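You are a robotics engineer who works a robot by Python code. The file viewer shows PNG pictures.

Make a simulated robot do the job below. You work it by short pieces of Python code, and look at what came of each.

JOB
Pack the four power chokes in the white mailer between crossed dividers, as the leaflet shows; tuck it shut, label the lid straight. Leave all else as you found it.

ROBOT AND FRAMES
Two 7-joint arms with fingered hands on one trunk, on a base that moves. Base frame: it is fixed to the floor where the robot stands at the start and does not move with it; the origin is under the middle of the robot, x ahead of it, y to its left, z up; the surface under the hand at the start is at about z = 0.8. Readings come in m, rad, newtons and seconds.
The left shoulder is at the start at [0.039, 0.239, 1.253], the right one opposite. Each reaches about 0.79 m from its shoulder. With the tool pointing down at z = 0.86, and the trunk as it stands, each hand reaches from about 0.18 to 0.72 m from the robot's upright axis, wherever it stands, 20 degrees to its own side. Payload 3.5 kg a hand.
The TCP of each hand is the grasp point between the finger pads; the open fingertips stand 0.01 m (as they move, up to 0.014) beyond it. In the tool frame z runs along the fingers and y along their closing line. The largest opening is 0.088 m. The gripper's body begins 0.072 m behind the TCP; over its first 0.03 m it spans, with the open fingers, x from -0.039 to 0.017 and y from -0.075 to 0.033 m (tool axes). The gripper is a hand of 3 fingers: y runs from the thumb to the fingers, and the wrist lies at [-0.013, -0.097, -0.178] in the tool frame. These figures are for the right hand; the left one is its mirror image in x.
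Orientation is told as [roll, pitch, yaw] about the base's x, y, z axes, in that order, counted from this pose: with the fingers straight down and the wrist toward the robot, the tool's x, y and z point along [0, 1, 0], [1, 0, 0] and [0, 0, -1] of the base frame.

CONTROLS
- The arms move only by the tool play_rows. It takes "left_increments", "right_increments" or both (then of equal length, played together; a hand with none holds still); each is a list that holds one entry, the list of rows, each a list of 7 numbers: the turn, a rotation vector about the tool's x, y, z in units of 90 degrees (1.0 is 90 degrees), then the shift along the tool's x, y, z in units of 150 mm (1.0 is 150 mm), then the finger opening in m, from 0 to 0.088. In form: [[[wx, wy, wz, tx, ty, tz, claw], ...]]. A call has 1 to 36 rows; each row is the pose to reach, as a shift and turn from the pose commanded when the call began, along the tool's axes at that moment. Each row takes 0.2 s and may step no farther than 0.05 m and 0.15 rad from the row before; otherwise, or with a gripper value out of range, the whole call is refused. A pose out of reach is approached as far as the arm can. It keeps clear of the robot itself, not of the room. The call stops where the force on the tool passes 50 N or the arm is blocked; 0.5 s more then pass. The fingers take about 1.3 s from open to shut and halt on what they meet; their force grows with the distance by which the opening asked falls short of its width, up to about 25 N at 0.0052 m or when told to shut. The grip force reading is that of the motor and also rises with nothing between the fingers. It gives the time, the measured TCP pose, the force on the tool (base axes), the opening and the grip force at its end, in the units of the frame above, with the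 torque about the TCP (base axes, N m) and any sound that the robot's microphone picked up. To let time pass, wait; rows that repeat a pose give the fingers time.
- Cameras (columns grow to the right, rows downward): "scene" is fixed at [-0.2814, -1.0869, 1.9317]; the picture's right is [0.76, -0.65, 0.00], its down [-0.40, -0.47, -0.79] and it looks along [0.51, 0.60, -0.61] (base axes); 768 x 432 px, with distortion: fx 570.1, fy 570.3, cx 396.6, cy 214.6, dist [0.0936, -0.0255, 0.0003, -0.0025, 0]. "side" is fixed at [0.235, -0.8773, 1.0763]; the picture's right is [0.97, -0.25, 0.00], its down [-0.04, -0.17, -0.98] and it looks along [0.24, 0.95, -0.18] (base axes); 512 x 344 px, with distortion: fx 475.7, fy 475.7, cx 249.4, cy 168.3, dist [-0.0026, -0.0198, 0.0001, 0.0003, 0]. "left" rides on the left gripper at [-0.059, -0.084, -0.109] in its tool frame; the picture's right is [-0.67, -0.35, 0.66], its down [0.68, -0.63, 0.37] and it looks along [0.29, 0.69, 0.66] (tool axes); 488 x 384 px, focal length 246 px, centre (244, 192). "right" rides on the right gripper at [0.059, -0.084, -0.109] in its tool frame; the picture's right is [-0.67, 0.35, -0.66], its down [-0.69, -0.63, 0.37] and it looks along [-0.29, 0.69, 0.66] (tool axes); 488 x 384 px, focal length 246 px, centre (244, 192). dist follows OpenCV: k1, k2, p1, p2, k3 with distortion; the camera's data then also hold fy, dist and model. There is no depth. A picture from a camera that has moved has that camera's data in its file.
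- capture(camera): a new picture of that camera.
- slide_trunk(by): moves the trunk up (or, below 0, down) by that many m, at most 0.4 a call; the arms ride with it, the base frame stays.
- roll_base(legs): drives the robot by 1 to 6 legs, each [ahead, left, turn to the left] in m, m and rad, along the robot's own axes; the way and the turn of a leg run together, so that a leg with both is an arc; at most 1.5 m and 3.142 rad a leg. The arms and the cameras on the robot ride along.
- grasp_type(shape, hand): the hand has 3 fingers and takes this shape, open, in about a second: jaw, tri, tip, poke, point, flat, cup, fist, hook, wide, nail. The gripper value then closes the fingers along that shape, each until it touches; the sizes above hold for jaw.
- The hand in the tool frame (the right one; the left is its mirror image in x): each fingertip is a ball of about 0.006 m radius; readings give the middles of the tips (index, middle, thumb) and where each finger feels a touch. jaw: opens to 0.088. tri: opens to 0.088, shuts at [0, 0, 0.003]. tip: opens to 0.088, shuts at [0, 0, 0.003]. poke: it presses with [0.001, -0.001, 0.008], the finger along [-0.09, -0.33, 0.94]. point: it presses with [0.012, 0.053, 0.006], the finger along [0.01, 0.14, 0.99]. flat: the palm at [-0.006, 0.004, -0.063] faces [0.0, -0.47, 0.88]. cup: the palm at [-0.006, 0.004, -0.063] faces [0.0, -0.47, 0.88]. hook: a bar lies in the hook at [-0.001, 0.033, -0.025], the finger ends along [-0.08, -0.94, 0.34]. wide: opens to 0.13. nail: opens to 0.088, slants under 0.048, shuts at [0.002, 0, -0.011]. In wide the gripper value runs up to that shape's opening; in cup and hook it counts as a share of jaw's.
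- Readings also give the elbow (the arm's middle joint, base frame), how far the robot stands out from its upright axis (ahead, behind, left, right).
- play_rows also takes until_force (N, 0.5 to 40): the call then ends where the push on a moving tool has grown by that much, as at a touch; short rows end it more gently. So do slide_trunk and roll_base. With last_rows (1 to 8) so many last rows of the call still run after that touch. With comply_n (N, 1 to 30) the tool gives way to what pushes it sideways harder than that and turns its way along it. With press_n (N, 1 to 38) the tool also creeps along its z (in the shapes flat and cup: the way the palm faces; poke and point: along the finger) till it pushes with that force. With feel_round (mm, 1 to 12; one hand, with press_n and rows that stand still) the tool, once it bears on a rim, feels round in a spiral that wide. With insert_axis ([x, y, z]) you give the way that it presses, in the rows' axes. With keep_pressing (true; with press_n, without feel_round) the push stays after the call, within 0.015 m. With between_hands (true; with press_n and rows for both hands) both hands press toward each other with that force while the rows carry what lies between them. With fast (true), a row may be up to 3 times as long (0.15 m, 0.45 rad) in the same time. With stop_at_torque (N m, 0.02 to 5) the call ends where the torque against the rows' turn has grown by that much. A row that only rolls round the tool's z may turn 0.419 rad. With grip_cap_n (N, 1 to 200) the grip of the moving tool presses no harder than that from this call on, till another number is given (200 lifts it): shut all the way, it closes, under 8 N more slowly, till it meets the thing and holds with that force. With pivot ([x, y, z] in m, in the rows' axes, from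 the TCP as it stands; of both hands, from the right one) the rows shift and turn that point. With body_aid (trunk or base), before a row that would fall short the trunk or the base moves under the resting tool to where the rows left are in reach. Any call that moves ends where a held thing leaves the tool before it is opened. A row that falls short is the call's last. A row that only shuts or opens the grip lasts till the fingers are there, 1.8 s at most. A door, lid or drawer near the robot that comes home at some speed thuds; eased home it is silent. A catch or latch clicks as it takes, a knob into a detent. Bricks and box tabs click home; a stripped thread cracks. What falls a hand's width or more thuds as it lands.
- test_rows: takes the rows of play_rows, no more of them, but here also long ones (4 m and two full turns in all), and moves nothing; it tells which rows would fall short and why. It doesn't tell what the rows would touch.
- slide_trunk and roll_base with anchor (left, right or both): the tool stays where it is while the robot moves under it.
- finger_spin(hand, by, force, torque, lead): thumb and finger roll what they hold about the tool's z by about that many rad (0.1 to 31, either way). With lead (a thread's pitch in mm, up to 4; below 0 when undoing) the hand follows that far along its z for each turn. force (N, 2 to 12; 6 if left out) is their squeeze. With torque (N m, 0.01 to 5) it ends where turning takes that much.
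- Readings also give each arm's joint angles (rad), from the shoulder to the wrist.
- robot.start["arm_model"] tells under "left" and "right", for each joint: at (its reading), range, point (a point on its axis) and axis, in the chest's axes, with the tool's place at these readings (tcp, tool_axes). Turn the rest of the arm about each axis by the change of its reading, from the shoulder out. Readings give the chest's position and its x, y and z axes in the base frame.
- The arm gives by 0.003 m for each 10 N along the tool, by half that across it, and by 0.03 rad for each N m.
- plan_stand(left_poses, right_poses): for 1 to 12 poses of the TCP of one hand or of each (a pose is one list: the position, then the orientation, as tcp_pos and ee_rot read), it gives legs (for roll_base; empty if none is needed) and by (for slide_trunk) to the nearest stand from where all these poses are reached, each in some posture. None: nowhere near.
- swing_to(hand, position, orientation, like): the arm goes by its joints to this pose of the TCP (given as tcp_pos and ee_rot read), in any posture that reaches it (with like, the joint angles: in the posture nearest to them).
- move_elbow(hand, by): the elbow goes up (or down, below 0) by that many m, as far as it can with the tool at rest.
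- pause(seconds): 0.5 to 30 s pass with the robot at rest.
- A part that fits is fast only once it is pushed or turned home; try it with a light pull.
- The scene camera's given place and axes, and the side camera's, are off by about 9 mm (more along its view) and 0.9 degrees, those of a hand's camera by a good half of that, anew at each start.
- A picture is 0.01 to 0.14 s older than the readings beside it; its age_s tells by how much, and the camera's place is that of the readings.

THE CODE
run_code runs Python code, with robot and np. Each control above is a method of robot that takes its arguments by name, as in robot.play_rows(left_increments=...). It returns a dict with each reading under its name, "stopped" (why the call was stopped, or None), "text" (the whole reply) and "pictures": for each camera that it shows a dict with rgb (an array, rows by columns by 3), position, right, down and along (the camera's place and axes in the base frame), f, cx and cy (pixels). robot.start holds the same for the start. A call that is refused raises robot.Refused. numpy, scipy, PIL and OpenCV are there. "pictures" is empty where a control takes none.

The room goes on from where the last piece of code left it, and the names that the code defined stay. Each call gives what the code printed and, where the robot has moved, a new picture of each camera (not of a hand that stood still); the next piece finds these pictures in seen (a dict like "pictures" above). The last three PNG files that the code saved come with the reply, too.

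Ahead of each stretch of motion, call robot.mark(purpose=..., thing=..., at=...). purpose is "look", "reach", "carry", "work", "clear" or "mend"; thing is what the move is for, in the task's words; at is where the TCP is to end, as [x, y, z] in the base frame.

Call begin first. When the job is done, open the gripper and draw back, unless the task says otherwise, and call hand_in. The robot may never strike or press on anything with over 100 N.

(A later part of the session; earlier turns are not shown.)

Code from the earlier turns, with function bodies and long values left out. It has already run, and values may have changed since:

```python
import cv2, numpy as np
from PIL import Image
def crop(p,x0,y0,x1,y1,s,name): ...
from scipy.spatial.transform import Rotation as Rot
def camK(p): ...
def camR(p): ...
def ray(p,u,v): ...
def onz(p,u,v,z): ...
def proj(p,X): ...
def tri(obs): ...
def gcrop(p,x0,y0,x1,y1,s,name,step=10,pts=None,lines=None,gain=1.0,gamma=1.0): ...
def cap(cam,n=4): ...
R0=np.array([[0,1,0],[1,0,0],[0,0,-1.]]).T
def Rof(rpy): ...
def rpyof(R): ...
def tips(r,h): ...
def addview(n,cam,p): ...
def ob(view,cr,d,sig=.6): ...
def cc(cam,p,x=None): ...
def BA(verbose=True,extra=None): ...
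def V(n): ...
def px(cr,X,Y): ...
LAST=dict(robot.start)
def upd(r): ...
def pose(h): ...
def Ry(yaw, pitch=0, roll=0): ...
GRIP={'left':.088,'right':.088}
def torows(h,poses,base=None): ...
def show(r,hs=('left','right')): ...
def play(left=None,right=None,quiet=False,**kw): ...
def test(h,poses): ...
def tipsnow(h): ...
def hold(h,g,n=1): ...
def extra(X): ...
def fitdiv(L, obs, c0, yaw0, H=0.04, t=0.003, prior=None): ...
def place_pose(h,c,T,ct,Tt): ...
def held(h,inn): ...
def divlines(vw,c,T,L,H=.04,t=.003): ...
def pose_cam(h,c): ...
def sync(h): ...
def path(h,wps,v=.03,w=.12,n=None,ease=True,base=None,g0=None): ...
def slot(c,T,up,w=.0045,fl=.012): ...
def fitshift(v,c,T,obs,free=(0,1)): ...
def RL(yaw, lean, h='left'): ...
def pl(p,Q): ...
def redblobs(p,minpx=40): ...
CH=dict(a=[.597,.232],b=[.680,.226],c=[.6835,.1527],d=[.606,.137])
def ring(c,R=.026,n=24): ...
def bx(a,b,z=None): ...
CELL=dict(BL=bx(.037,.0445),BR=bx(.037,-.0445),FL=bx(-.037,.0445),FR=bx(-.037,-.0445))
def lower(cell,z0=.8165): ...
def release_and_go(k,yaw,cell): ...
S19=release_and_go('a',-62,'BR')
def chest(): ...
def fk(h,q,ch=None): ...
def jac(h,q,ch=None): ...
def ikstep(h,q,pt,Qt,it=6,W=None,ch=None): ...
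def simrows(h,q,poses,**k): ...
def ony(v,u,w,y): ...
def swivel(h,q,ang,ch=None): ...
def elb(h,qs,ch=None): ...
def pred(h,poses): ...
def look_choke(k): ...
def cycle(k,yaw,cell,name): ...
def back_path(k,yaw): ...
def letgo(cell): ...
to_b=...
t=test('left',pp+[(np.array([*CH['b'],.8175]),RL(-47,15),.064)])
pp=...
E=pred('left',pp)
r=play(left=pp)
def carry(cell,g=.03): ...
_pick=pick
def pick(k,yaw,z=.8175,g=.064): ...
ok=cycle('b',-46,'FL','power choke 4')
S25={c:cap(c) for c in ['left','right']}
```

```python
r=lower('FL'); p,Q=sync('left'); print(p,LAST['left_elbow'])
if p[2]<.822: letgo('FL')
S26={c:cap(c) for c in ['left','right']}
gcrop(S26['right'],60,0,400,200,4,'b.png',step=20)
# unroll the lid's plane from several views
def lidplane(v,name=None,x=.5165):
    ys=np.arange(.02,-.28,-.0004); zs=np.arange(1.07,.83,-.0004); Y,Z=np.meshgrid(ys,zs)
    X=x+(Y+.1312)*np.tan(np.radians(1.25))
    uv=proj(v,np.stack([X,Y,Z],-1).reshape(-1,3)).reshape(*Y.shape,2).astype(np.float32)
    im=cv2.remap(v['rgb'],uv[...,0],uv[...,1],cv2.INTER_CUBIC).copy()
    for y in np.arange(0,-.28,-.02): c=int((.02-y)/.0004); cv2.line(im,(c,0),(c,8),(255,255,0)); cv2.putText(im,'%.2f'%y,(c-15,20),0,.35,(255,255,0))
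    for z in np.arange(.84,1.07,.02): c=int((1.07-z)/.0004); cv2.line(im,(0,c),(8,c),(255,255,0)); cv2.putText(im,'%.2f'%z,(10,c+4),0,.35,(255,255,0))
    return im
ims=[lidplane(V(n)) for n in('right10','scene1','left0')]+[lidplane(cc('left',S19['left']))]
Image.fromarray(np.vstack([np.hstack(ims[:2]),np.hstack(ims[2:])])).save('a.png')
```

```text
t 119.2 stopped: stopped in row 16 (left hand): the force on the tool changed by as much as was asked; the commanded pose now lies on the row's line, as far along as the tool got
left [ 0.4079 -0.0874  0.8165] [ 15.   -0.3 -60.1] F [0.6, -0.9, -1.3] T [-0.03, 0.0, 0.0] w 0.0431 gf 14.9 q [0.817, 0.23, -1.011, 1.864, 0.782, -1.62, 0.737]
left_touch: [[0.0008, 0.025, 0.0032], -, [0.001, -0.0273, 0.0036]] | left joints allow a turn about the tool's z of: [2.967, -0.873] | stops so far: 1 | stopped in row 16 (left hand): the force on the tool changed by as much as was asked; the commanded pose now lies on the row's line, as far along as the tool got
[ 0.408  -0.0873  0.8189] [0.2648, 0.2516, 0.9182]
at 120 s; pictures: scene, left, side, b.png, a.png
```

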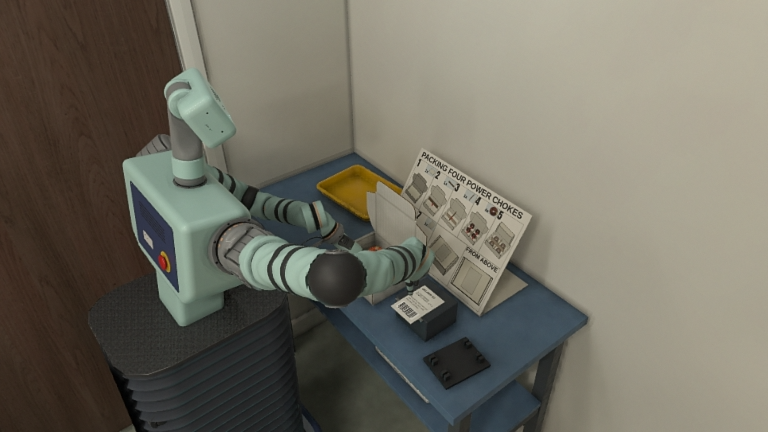

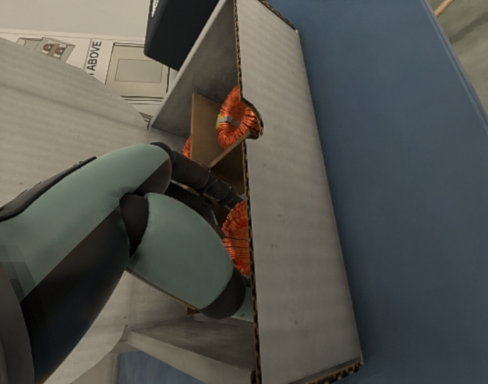

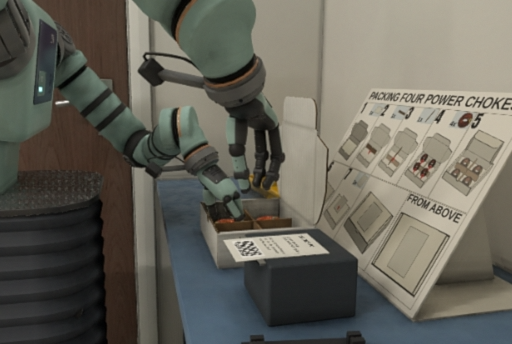

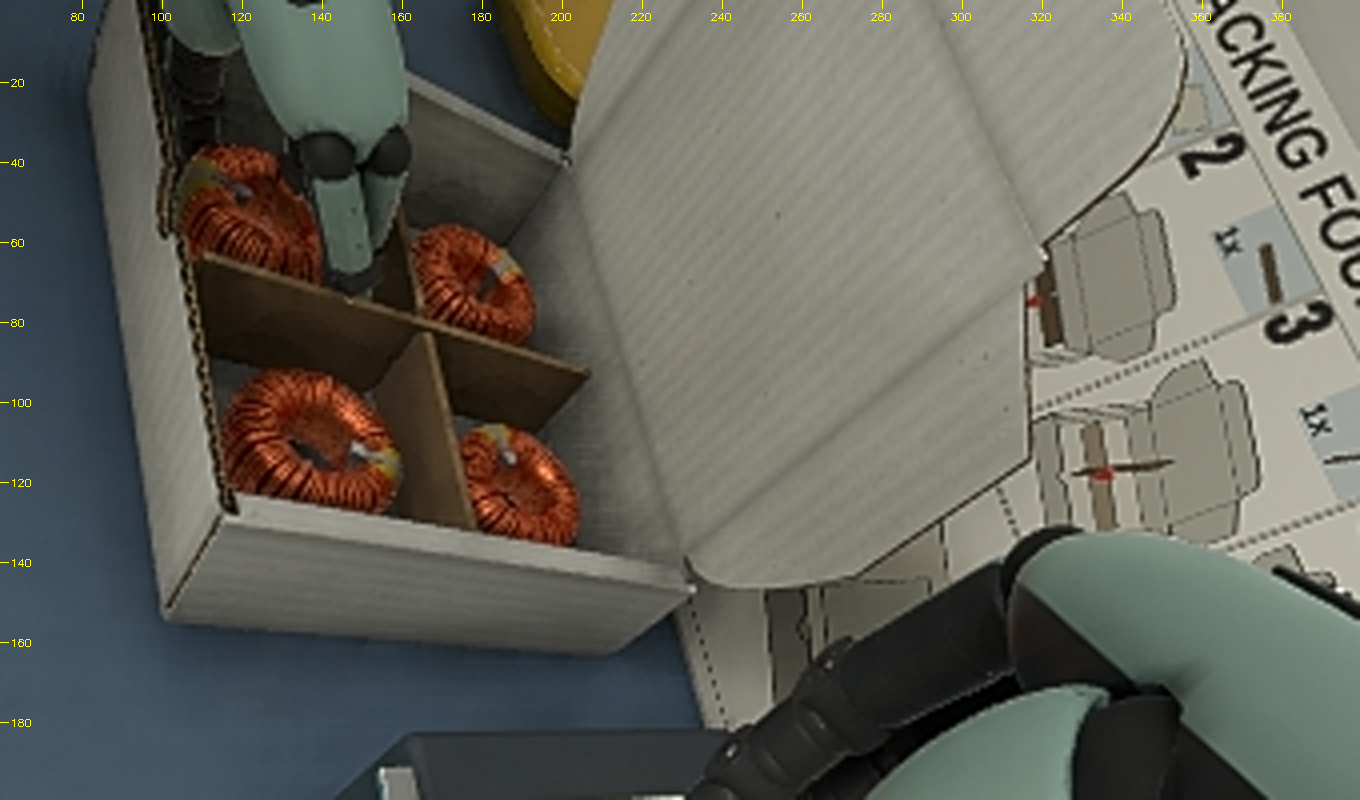

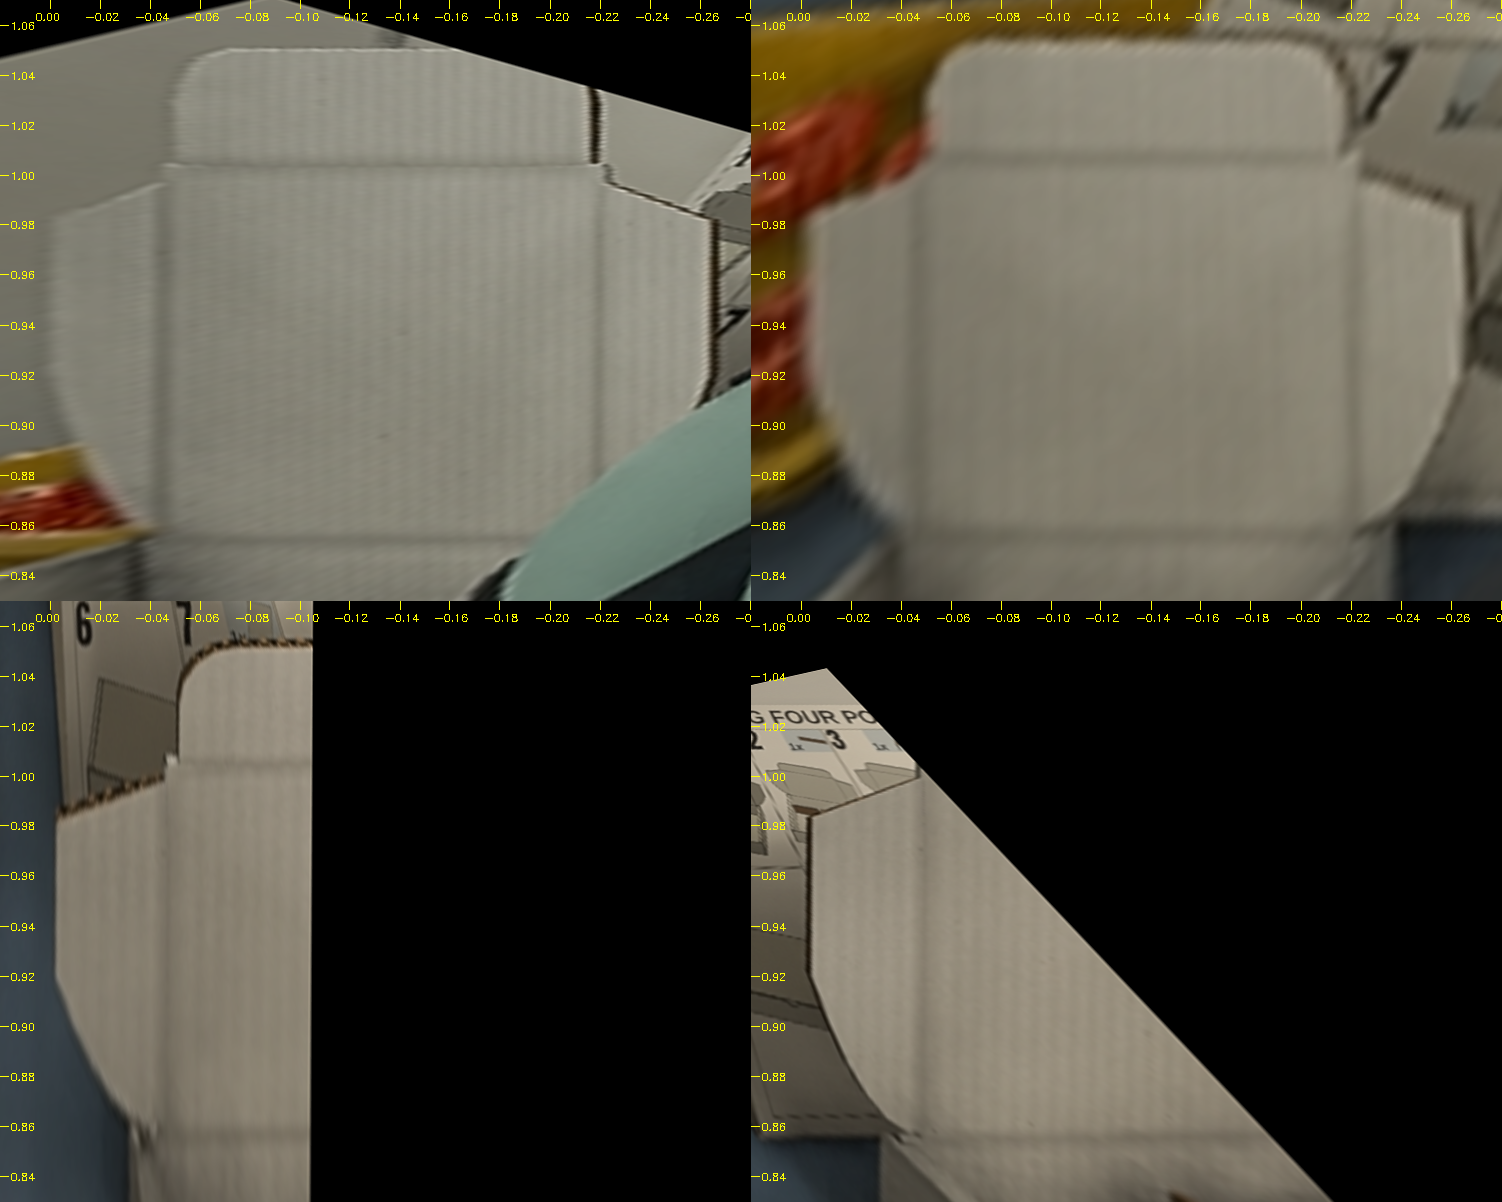

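```python
def Rz(a): return Rot.from_euler('z',a,degrees=True).as_matrix()
def Rx(a): return Rot.from_euler('x',a,degrees=True).as_matrix()
def Ryy(a): return Rot.from_euler('y',a,degrees=True).as_matrix()
BY=-1.25
HNG=np.array([.5185,-.1325,.855])   # hinge middle, mid-thickness
def bw(v): return HNG+Rz(BY)@np.array(v,float)    # box frame (origin hinge middle) -> base
def sg(h): return 1 if h=='left' else -1
def side_R(h,psi,roll=70): return Rz(BY+sg(h)*psi)@Rx(-sg(h)*roll)@R0
def ear_pt(h,phi,d=.032,off=0,z=.10):
    f=np.radians(phi); s=sg(h)
    e=np.array([-np.sin(f),s*np.cos(f),0]); n=np.array([np.cos(f),s*np.sin(f),0])
    return bw(np.array([0,s*.087,z])+d*e+off*n)
def ear_pose(h,phi,psi,g,d=.032,pinch=True):
    Q=side_R(h,psi)
    if pinch: return ear_pt(h,phi,d)-Q@np.array([0,-.001,.003]),Q,g
    return ear_pt(h,phi,d,.0075)-Q@np.array([0,g/2+.0055,.003]),Q,g
cp,C=chest()
for d in([-.13,-.12,0],[-.08,-.12,0]):
  ch=(cp+d,C)
  for h in('left','right'):
    q=np.array(LAST[h+'_joint angles']); p0,Q0=fk(h,q,ch)[:2]
    pre=ear_pose(h,0,0,.025,d=.065)
    w=([(p0+[0,0,.1],Q0,0)] if h=='left' else [])+[(pre[0]+[-.06,sg(h)*.01,0],pre[1],0),pre,ear_pose(h,0,0,0),ear_pose(h,30,25,0),ear_pose(h,62,50,0),ear_pose(h,90,48,.016,pinch=False),ear_pose(h,125,45,.016,pinch=False)]
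    print(d,h)
    for x in w:
        o=simrows(h,q,path(h,[x],v=.02,w=.08,base=fk(h,q,ch)[:2]),ch=ch,it=3); q=o[-1]; P_=fk(h,q,ch)[2]
        print('  ',q.round(2),'elbow',P_[3].round(3),'wrist',P_[5].round(3))
  # label pinch
  Ql=Ryy(-60)@R0
  for x in[([.36,-.353,.876],Ql,0),([.39,-.131,.875],Ql,0)]:
    o=simrows('right',q,path('right',[x],v=.02,w=.08,base=fk('right',q,ch)[:2]),ch=ch,it=3); q=o[-1]; P_=fk('right',q,ch)[2]
    print(' lab',q.round(2),'elbow',P_[3].round(3),'wrist',P_[5].round(3))
v=V('side0'); print('bellows top front',ony(v,103,178,-.1),ony(v,103,178,-.17)); v=V('scene0'); print(onz(v,213,268,.9),onz(v,122,347,.9),onz(v,82,285,.9))
```

```text
[-0.13, -0.12, 0] left
   [ 0.95  0.18 -0.85  1.99  1.08 -2.    0.9 ] elbow [0.166 0.108 0.949] wrist [ 0.197 -0.138  1.093]
   [ 0.61  0.4   0.08  1.52  1.68 -1.26  0.83] elbow [0.098 0.218 0.912] wrist [0.37  0.206 1.005]
   [ 0.81  0.37  0.08  1.19  1.69 -1.24  0.68] elbow [0.149 0.195 0.945] wrist [0.43  0.196 1.005]
   [ 0.82  0.32  0.05  1.22  1.61 -1.18  0.71] elbow [0.149 0.18  0.941] wrist [0.429 0.163 1.005]
   [ 0.59  0.14  0.02  1.67  0.83 -1.    1.27] elbow [0.088 0.144 0.887] wrist [0.347 0.103 1.005]
   [ 0.49 -0.28  0.06  1.82 -0.02 -0.97  1.57] elbow [0.04  0.025 0.879] wrist [0.298 0.013 1.005]
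   [ 0.45 -0.3   0.01  1.85 -0.01 -0.97  1.56] elbow [0.029 0.019 0.877] wrist [0.286 0.002 1.005]
   [ 0.47 -0.3  -0.01  1.82  0.02 -0.97  1.54] elbow [0.033 0.02  0.878] wrist [ 0.289 -0.008  1.005]
[-0.13, -0.12, 0] right
   [ 0.8   1.1  -0.79  1.58  2.41 -0.41  0.33] elbow [ 0.101 -0.592  1.047] wrist [ 0.356 -0.467  1.005]
   [ 0.94  0.92 -0.79  1.27  2.45 -0.56  0.3 ] elbow [ 0.145 -0.549  1.038] wrist [ 0.416 -0.457  1.005]
   [ 0.99  0.89 -0.87  1.3   2.39 -0.46  0.35] elbow [ 0.156 -0.539  1.041] wrist [ 0.416 -0.424  1.005]
   [ 1.54  1.07 -1.83  1.74  2.5   0.68  0.3 ] elbow [ 0.183 -0.54   1.168] wrist [ 0.337 -0.361  1.005]
   [ 1.65  0.88 -1.91  1.89  2.72  1.47 -0.06] elbow [ 0.216 -0.486  1.176] wrist [ 0.292 -0.268  1.005]
   [ 1.66  0.85 -1.92  1.92  2.7   1.51 -0.07] elbow [ 0.22  -0.479  1.176] wrist [ 0.28  -0.256  1.005]
   [ 1.66  0.83 -1.9   1.9   2.71  1.45 -0.07] elbow [ 0.223 -0.472  1.173] wrist [ 0.284 -0.247  1.005]
 lab [ 1.7   0.57 -2.73  2.06  1.49  2.97 -1.62] elbow [ 0.24  -0.416  1.151] wrist [ 0.158 -0.366  0.881]
 lab [ 1.64  0.22 -2.22  1.72  2.07  2.55 -1.67] elbow [ 0.239 -0.309  1.109] wrist [ 0.188 -0.144  0.88 ]
[-0.08, -0.12, 0] left
   [ 0.95  0.18 -0.85  1.99  1.08 -2.    0.9 ] elbow [0.216 0.108 0.949] wrist [ 0.247 -0.138  1.093]
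   [ 0.46  0.41  0.08  1.75  1.66 -1.27  0.93] elbow [0.107 0.229 0.892] wrist [0.37  0.206 1.005]
   [ 0.65  0.38  0.07  1.48  1.65 -1.25  0.82] elbow [0.157 0.209 0.914] wrist [0.43  0.196 1.005]
   [ 0.65  0.33  0.03  1.5   1.57 -1.21  0.86] elbow [0.159 0.193 0.91 ] wrist [0.429 0.163 1.005]
   [ 0.45  0.1   0.02  1.88  0.81 -1.09  1.32] elbow [0.098 0.139 0.866] wrist [0.347 0.103 1.005]
   [ 0.33 -0.33 -0.03  2.   -0.02 -1.02  1.54] elbow [0.045 0.015 0.868] wrist [0.298 0.013 1.005]
   [ 0.28 -0.35 -0.09  2.03 -0.02 -1.02  1.53] elbow [0.034 0.01  0.868] wrist [0.286 0.002 1.005]
   [ 0.3  -0.34 -0.11  2.01  0.01 -1.02  1.52] elbow [0.037 0.011 0.868] wrist [ 0.289 -0.008  1.005]
[-0.08, -0.12, 0] right
   [ 0.71  1.23 -0.81  1.8   2.44 -0.26  0.26] elbow [ 0.119 -0.618  1.066] wrist [ 0.356 -0.467  1.005]
   [ 0.87  1.08 -0.86  1.54  2.46 -0.38  0.28] elbow [ 0.163 -0.585  1.053] wrist [ 0.416 -0.457  1.005]
   [ 0.95  1.06 -0.97  1.57  2.39 -0.26  0.34] elbow [ 0.179 -0.576  1.06 ] wrist [ 0.416 -0.424  1.005]
   [ 1.41  1.17 -1.71  1.96  2.53  0.79  0.08] elbow [ 0.207 -0.569  1.154] wrist [ 0.337 -0.361  1.005]
   [ 1.48  0.95 -1.74  2.08  2.56  1.67 -0.28] elbow [ 0.249 -0.517  1.142] wrist [ 0.292 -0.268  1.005]
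   [ 1.48  0.92 -1.75  2.11  2.54  1.71 -0.3 ] elbow [ 0.254 -0.508  1.14 ] wrist [ 0.28  -0.256  1.005]
   [ 1.49  0.89 -1.74  2.09  2.56  1.65 -0.29] elbow [ 0.258 -0.501  1.138] wrist [ 0.284 -0.247  1.005]
 lab [ 1.29  1.   -2.25  2.19  1.29  2.52 -1.81] elbow [ 0.217 -0.55   1.093] wrist [ 0.158 -0.366  0.881]
 lab [ 1.24  0.39 -1.85  1.86  1.49  2.57 -2.2 ] elbow [ 0.259 -0.388  1.014] wrist [ 0.188 -0.144  0.88 ]
bellows top front [ 0.1983 -0.1     0.9202] [ 0.2018 -0.17    0.9338]
[0.0683 0.0683 0.9   ] [-0.1977 -0.0435  0.9   ] [-0.2022  0.2164  0.9   ]
at 120 s; pictures: none, as the robot has not moved
```

```python
p,Q=sync('left')
pp=path('left',[(p+[0,0,.045],Q,.057,.018),([.415,-.06,.915],RL(-50,10),.057),([.425,-.03,.94],RL(-30,5),.057)],v=.03); E=pred('left',pp)
r=play(left=pp); print(LAST['left_elbow'])
robot.mark(purpose="reach",thing="ears of the mailer's lid",at=[.52,-.013,.955])
r=upd(robot.roll_base(legs=[[-.13,-.12,0]],anchor='both')); show(r); print(LAST['robot x, y, heading'],LAST['left_elbow'],LAST['right_elbow'],LAST['chest position'])
r=upd(robot.grasp_type(shape='jaw',hand='left')); GRIP['left']=.088
S27={c:cap(c) for c in ['left','right']}
def boxlines(v):
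    o=[[bw([x,y,z]) for x,y in[(0.0015,.1),(-.1555,.1),(-.1555,-.1),(0.0015,-.1),(0.0015,.1)]] for z in(-.001,)]
    o+=[[bw([-.0015,y,z]) for y,z in[(.087,0),(.087,.15),(-.087,.15),(-.087,0)]]]
    o+=[[bw([-.0015,s*y,z]) for y,z in[(.087,.144),(.130,.129),(.130,.067)]] for s in(1,-1)]
    return [proj(v,np.array(l)) for l in o]
for h,n in(('left','a.png'),('right','b.png')): gcrop(S27[h],0,0,488,384,3,n,step=20,lines=boxlines(cc(h,S27[h])))
```

```text
pred elbow y 0.23 0.251 z min 0.922 end [0.2828 0.2303 0.9355] margin [1.98 0.56 1.56 0.45 1.66 0.45 1.53]
t 122.7 stopped: None
left [ 0.4234 -0.0304  0.9386] [  5.    0.  -29.9] F [0.0, -0.2, -0.2] T [0.01, 0.0, 0.0] w 0.0603 gf 0.1 q [0.946, 0.243, -0.745, 2.075, 1.257, -2.356, 1.555]
left joints allow a turn about the tool's z of: [2.618, -0.349] | stops so far: 1
[0.2966, 0.2475, 0.9546]
t 127.0 stopped: None
left [ 0.4254 -0.031   0.938 ] [  5.1   0.1 -29.9] F [0.6, 0.0, -0.8] T [0.0, -0.05, 0.0] w 0.0603 gf 0.1 q [0.939, 0.499, -0.482, 1.798, 1.229, -1.892, 0.922]
right [ 0.3798 -0.3609  0.9596] [ 0.4 -0.1 40. ] F [-0.8, -0.5, 0.3] T [0.0, -0.01, 0.01] w 0.0169 gf 0.0 q [0.949, 1.319, -0.726, 1.95, 1.737, -1.168, 0.447]
stops so far: 1
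[-0.1331, -0.1244, -0.003] [0.1716, 0.2042, 0.9806] [0.0911, -0.622, 1.119] [-0.1137, -0.1232, 1.1486]
at 128 s; pictures: scene, left, side, a.png, b.png
```

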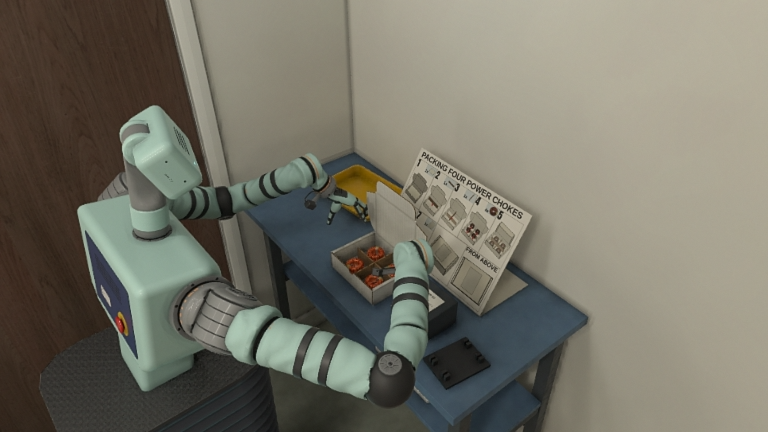

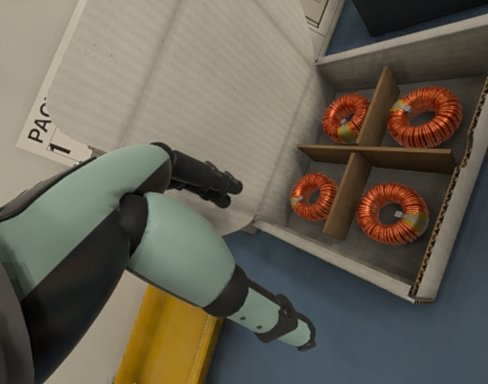

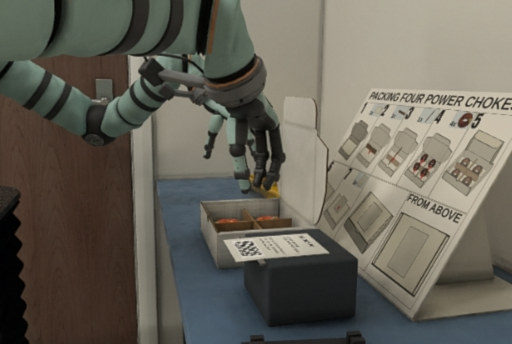

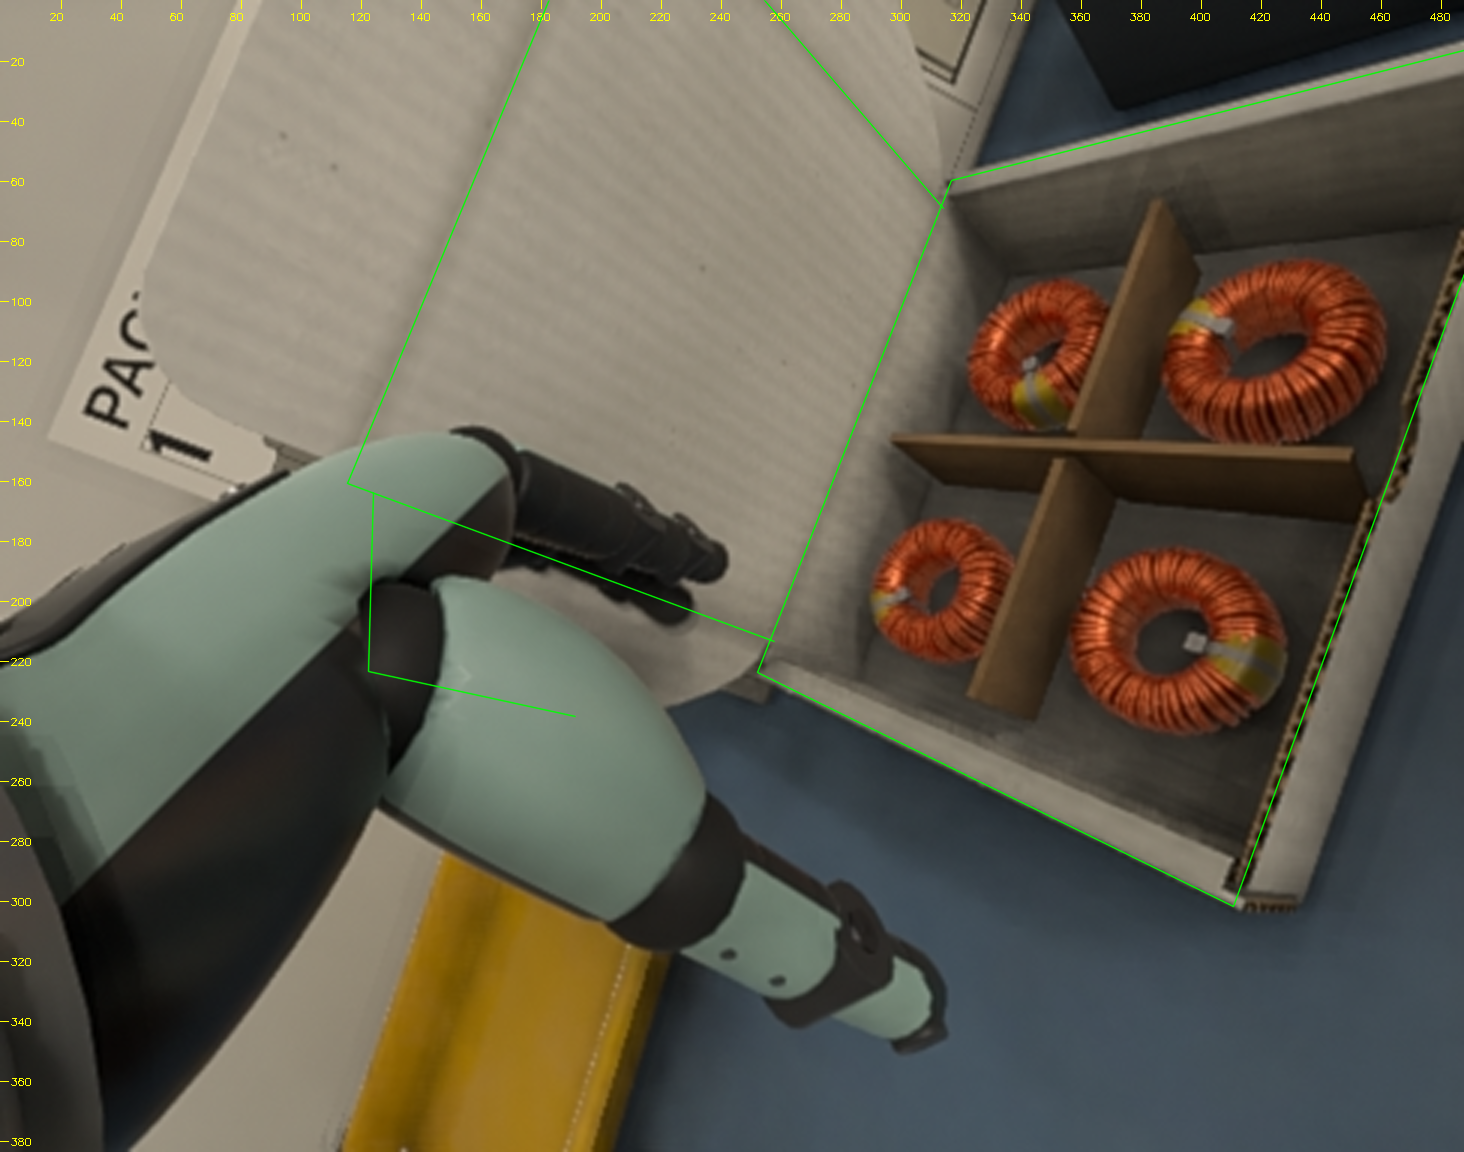

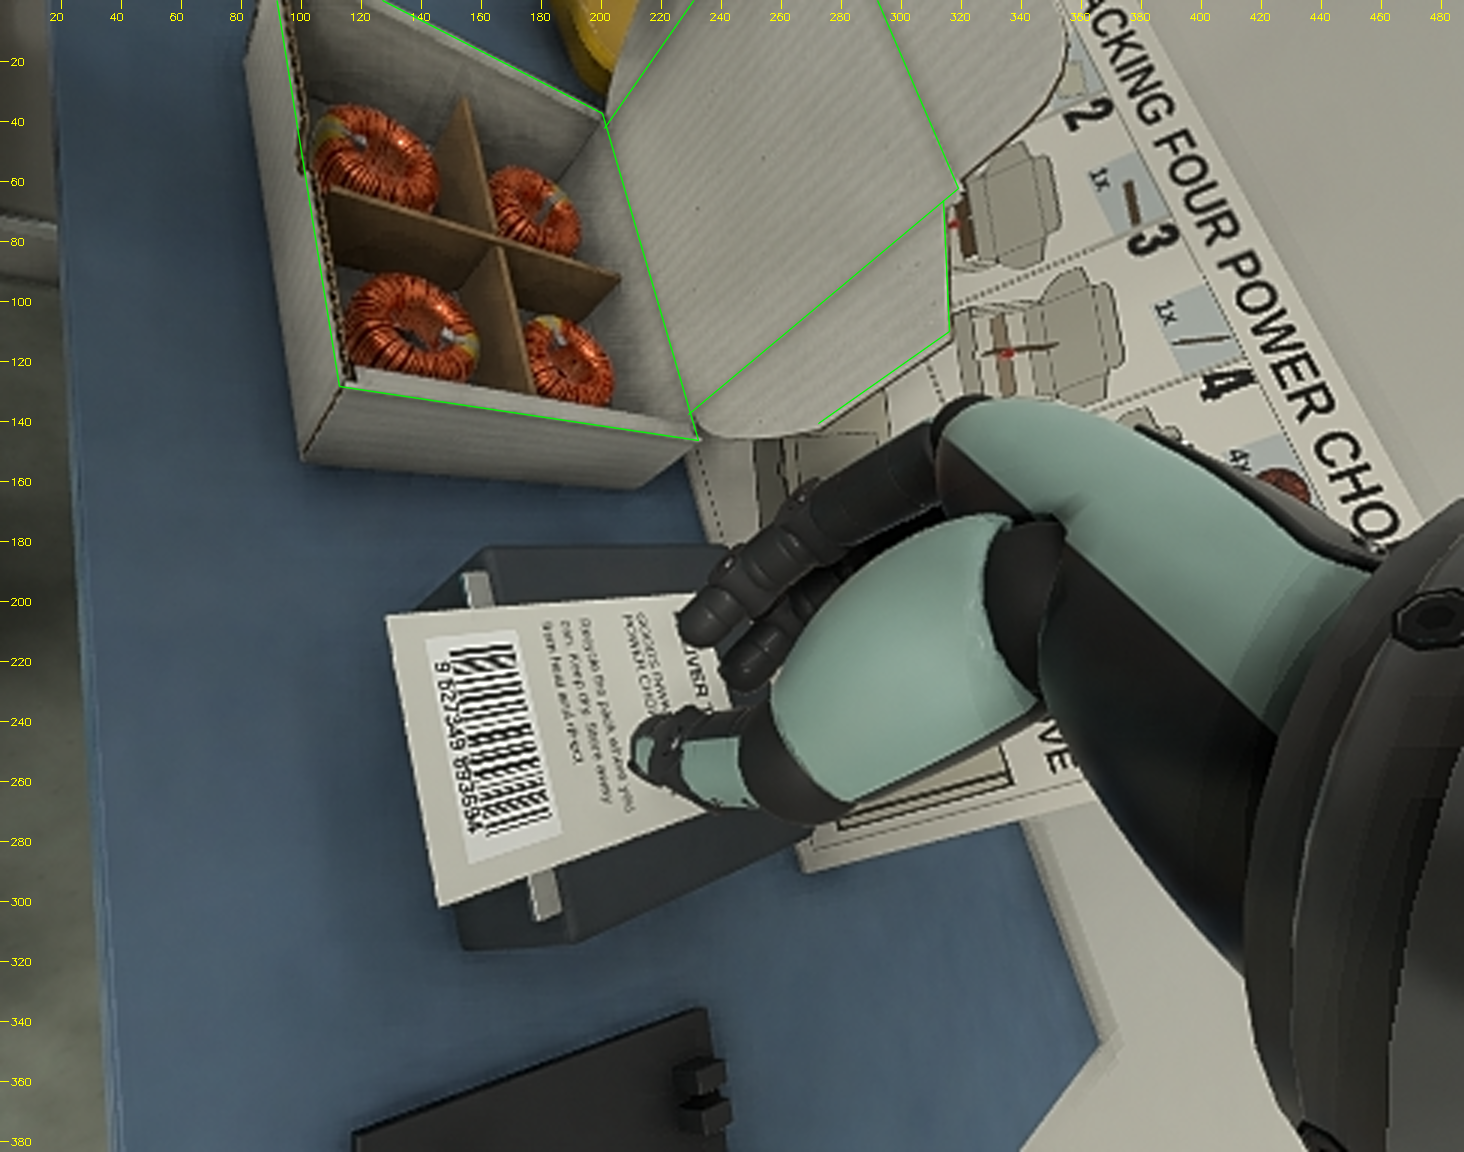

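```python
def simseq(h,q,w,show_=True):
    q=np.array(q,float)
    for x in w:
        o=simrows(h,q,path(h,[x],v=.02,w=.08,base=fk(h,q)[:2]),it=3); q=o[-1]; P_=fk(h,q)[2]
        if show_: print('  ',q.round(2),'elbow',P_[3].round(3),'wrist',P_[5].round(3))
    return q
def foldseq(h): return [ear_pose(h,0,0,.025,d=.068),ear_pose(h,0,0,0),ear_pose(h,30,25,0),ear_pose(h,62,50,0),ear_pose(h,90,48,.016,pinch=False),ear_pose(h,125,45,.016,pinch=False)]
for h in('left','right'):
    print(h); q=simseq(h,LAST[h+'_joint angles'],foldseq(h)[:1]); simseq(h,q,foldseq(h)[1:])
    if h=='right':
        q2=swivel(h,q,-.9); print('swivelled',q2.round(2),fk(h,q2)[2][3]); simseq(h,q2,foldseq(h)[1:])
        q0=np.array(LAST[h+'_joint angles'])
        for t in np.linspace(0,1,6):
            p,Q,P_,_=fk(h,q0+(q2-q0)*t); print('   swing',p.round(3),P_[3].round(3))
        q2r=q2
```

```text
left
   [ 0.81  0.36  0.11  1.2   1.68 -1.26  0.68] elbow [0.149 0.193 0.944] wrist [0.43  0.199 1.005]
   [ 0.81  0.3   0.07  1.23  1.6  -1.2   0.72] elbow [0.15  0.176 0.939] wrist [0.429 0.163 1.005]
   [ 0.58  0.13  0.04  1.68  0.83 -1.01  1.25] elbow [0.088 0.138 0.885] wrist [0.347 0.103 1.005]
   [ 0.49 -0.3   0.07  1.83 -0.02 -0.96  1.54] elbow [0.039 0.019 0.88 ] wrist [0.298 0.013 1.005]
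   [ 0.45 -0.32  0.02  1.86 -0.01 -0.97  1.53] elbow [0.028 0.013 0.878] wrist [0.286 0.002 1.005]
   [ 0.46 -0.32  0.    1.83  0.03 -0.97  1.51] elbow [0.032 0.014 0.879] wrist [ 0.289 -0.008  1.005]
right
   [ 0.84  0.82 -0.54  1.27  2.18 -0.7   0.49] elbow [ 0.139 -0.537  1.006] wrist [ 0.415 -0.46   1.005]
   [ 0.88  0.79 -0.62  1.3   2.08 -0.61  0.56] elbow [ 0.148 -0.527  1.007] wrist [ 0.416 -0.424  1.005]
   [ 0.65  0.69 -0.47  1.73  0.6  -0.67  1.96] elbow [ 0.104 -0.52   0.952] wrist [ 0.337 -0.361  1.005]
   [ 0.53  0.24 -0.33  1.87  0.02 -1.18  2.3 ] elbow [ 0.073 -0.408  0.881] wrist [ 0.292 -0.268  1.005]
   [ 0.51  0.23 -0.36  1.9   0.02 -1.19  2.3 ] elbow [ 0.068 -0.403  0.878] wrist [ 0.28  -0.256  1.005]
   [ 0.54  0.23 -0.39  1.88  0.04 -1.16  2.28] elbow [ 0.075 -0.401  0.881] wrist [ 0.284 -0.247  1.005]
swivelled [ 0.75  0.48 -0.01  1.26  1.76 -1.13  0.69] [ 0.1345 -0.4706  0.9462]
   [ 0.76  0.44 -0.06  1.3   1.67 -1.07  0.74] elbow [ 0.138 -0.455  0.942] wrist [ 0.416 -0.424  1.005]
   [ 0.55  0.27 -0.05  1.72  0.8  -0.94  1.4 ] elbow [ 0.081 -0.422  0.889] wrist [ 0.337 -0.361  1.005]
   [ 0.46 -0.18 -0.01  1.86 -0.03 -1.01  1.72] elbow [ 0.04  -0.295  0.87 ] wrist [ 0.292 -0.268  1.005]
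   [ 0.43 -0.2  -0.05  1.9  -0.02 -1.02  1.71] elbow [ 0.03  -0.29   0.868] wrist [ 0.28  -0.256  1.005]
   [ 0.44 -0.19 -0.07  1.87  0.01 -1.02  1.69] elbow [ 0.035 -0.29   0.869] wrist [ 0.284 -0.247  1.005]
   swing [ 0.377 -0.36   0.962] [ 0.093 -0.619  1.122]
   swing [ 0.415 -0.329  0.979] [ 0.114 -0.598  1.084]
   swing [ 0.449 -0.308  0.992] [ 0.128 -0.572  1.046]
   swing [ 0.477 -0.297  0.996] [ 0.136 -0.542  1.01 ]
   swing [ 0.5   -0.293  0.985] [ 0.138 -0.508  0.976]
   swing [ 0.516 -0.29   0.956] [ 0.134 -0.471  0.946]
at 128 s; pictures: none, as the robot has not moved
```

```python
def both(wl,wr,v=.03,w=.12,**k):
    a=path('left',wl,v=v,w=w,**k); b=path('right',wr,v=v,w=w,**k); N=max(len(a),len(b))
    return path('left',wl,v=v,w=w,n=N,**k),path('right',wr,v=v,w=w,n=N,**k)
sync('left');sync('right')
preL=ear_pose('left',0,0,.026,d=.066); preR=ear_pose('right',0,0,.026,d=.066)
a,b=both([([.46,.028,.953],Rz(-12)@Rx(-40)@R0,.026),preL],[([.46,-.315,.96],Rz(15)@Rx(42)@R0,.026),preR],v=.03,w=.125)
t=robot.test_rows(left_increments=[torows('left',a)],right_increments=[torows('right',b)]); print(len(a),t['text']); pred('left',a); pred('right',b)
if 'every row' in t['text']:
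    r=play(left=a,right=b); print(LAST['left_elbow'],LAST['right_elbow'])
    S28={c:cap(c) for c in ['left','right']}
    for h,n in(('left','a.png'),('right','b.png')): gcrop(S28[h],0,0,488,384,3,n,step=20,lines=boxlines(cc(h,S28[h]))); print(sync(h)[0])
```

```text
13 every row is in reach
left fingertips at the last pose, as now bent (base frame): [[0.571, 0.017, 0.959], [0.571, 0.021, 0.946], [0.472, 0.022, 0.955]]
right fingertips at the last pose, as now bent (base frame): [[0.529, -0.283, 0.959], [0.529, -0.288, 0.946], [0.498, -0.285, 0.954]]
pred elbow y 0.189 0.239 z min 0.941 end [0.1493 0.1888 0.9425] margin [1.91 0.74 2.1  0.73 1.2  0.99 2.09]
pred elbow y -0.617 -0.536 z min 1.005 end [ 0.139  -0.5356  1.0053] margin [1.99 1.21 1.84 0.6  0.7  1.7  2.43]
t 131.3 stopped: None
left [0.5213 0.0217 0.9549] [-69.9  -0.1  -1.3] F [0.2, 0.7, 0.8] T [-0.02, 0.04, 0.03] w 0.0258 gf 0.1 q [0.799, 0.354, 0.108, 1.222, 1.672, -1.262, 0.695]
right [ 0.5151 -0.2871  0.9551] [70.1  0.  -1.4] F [0.1, 0.0, 0.6] T [0.02, 0.02, 0.02] w 0.0247 gf 0.0 q [0.829, 0.82, -0.531, 1.304, 2.135, -0.689, 0.527]
left joints allow a turn about the tool's z of: [0.873, -1.745] | right joints allow a turn about the tool's z of: [1.745, -1.047] | stops so far: 1
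[0.1495, 0.1892, 0.9418] [0.1314, -0.5417, 1.0038]
[0.5248 0.0226 0.9562]
[ 0.515  -0.2885  0.9547]
at 131 s; pictures: scene, right, left, side, a.png, b.png
```

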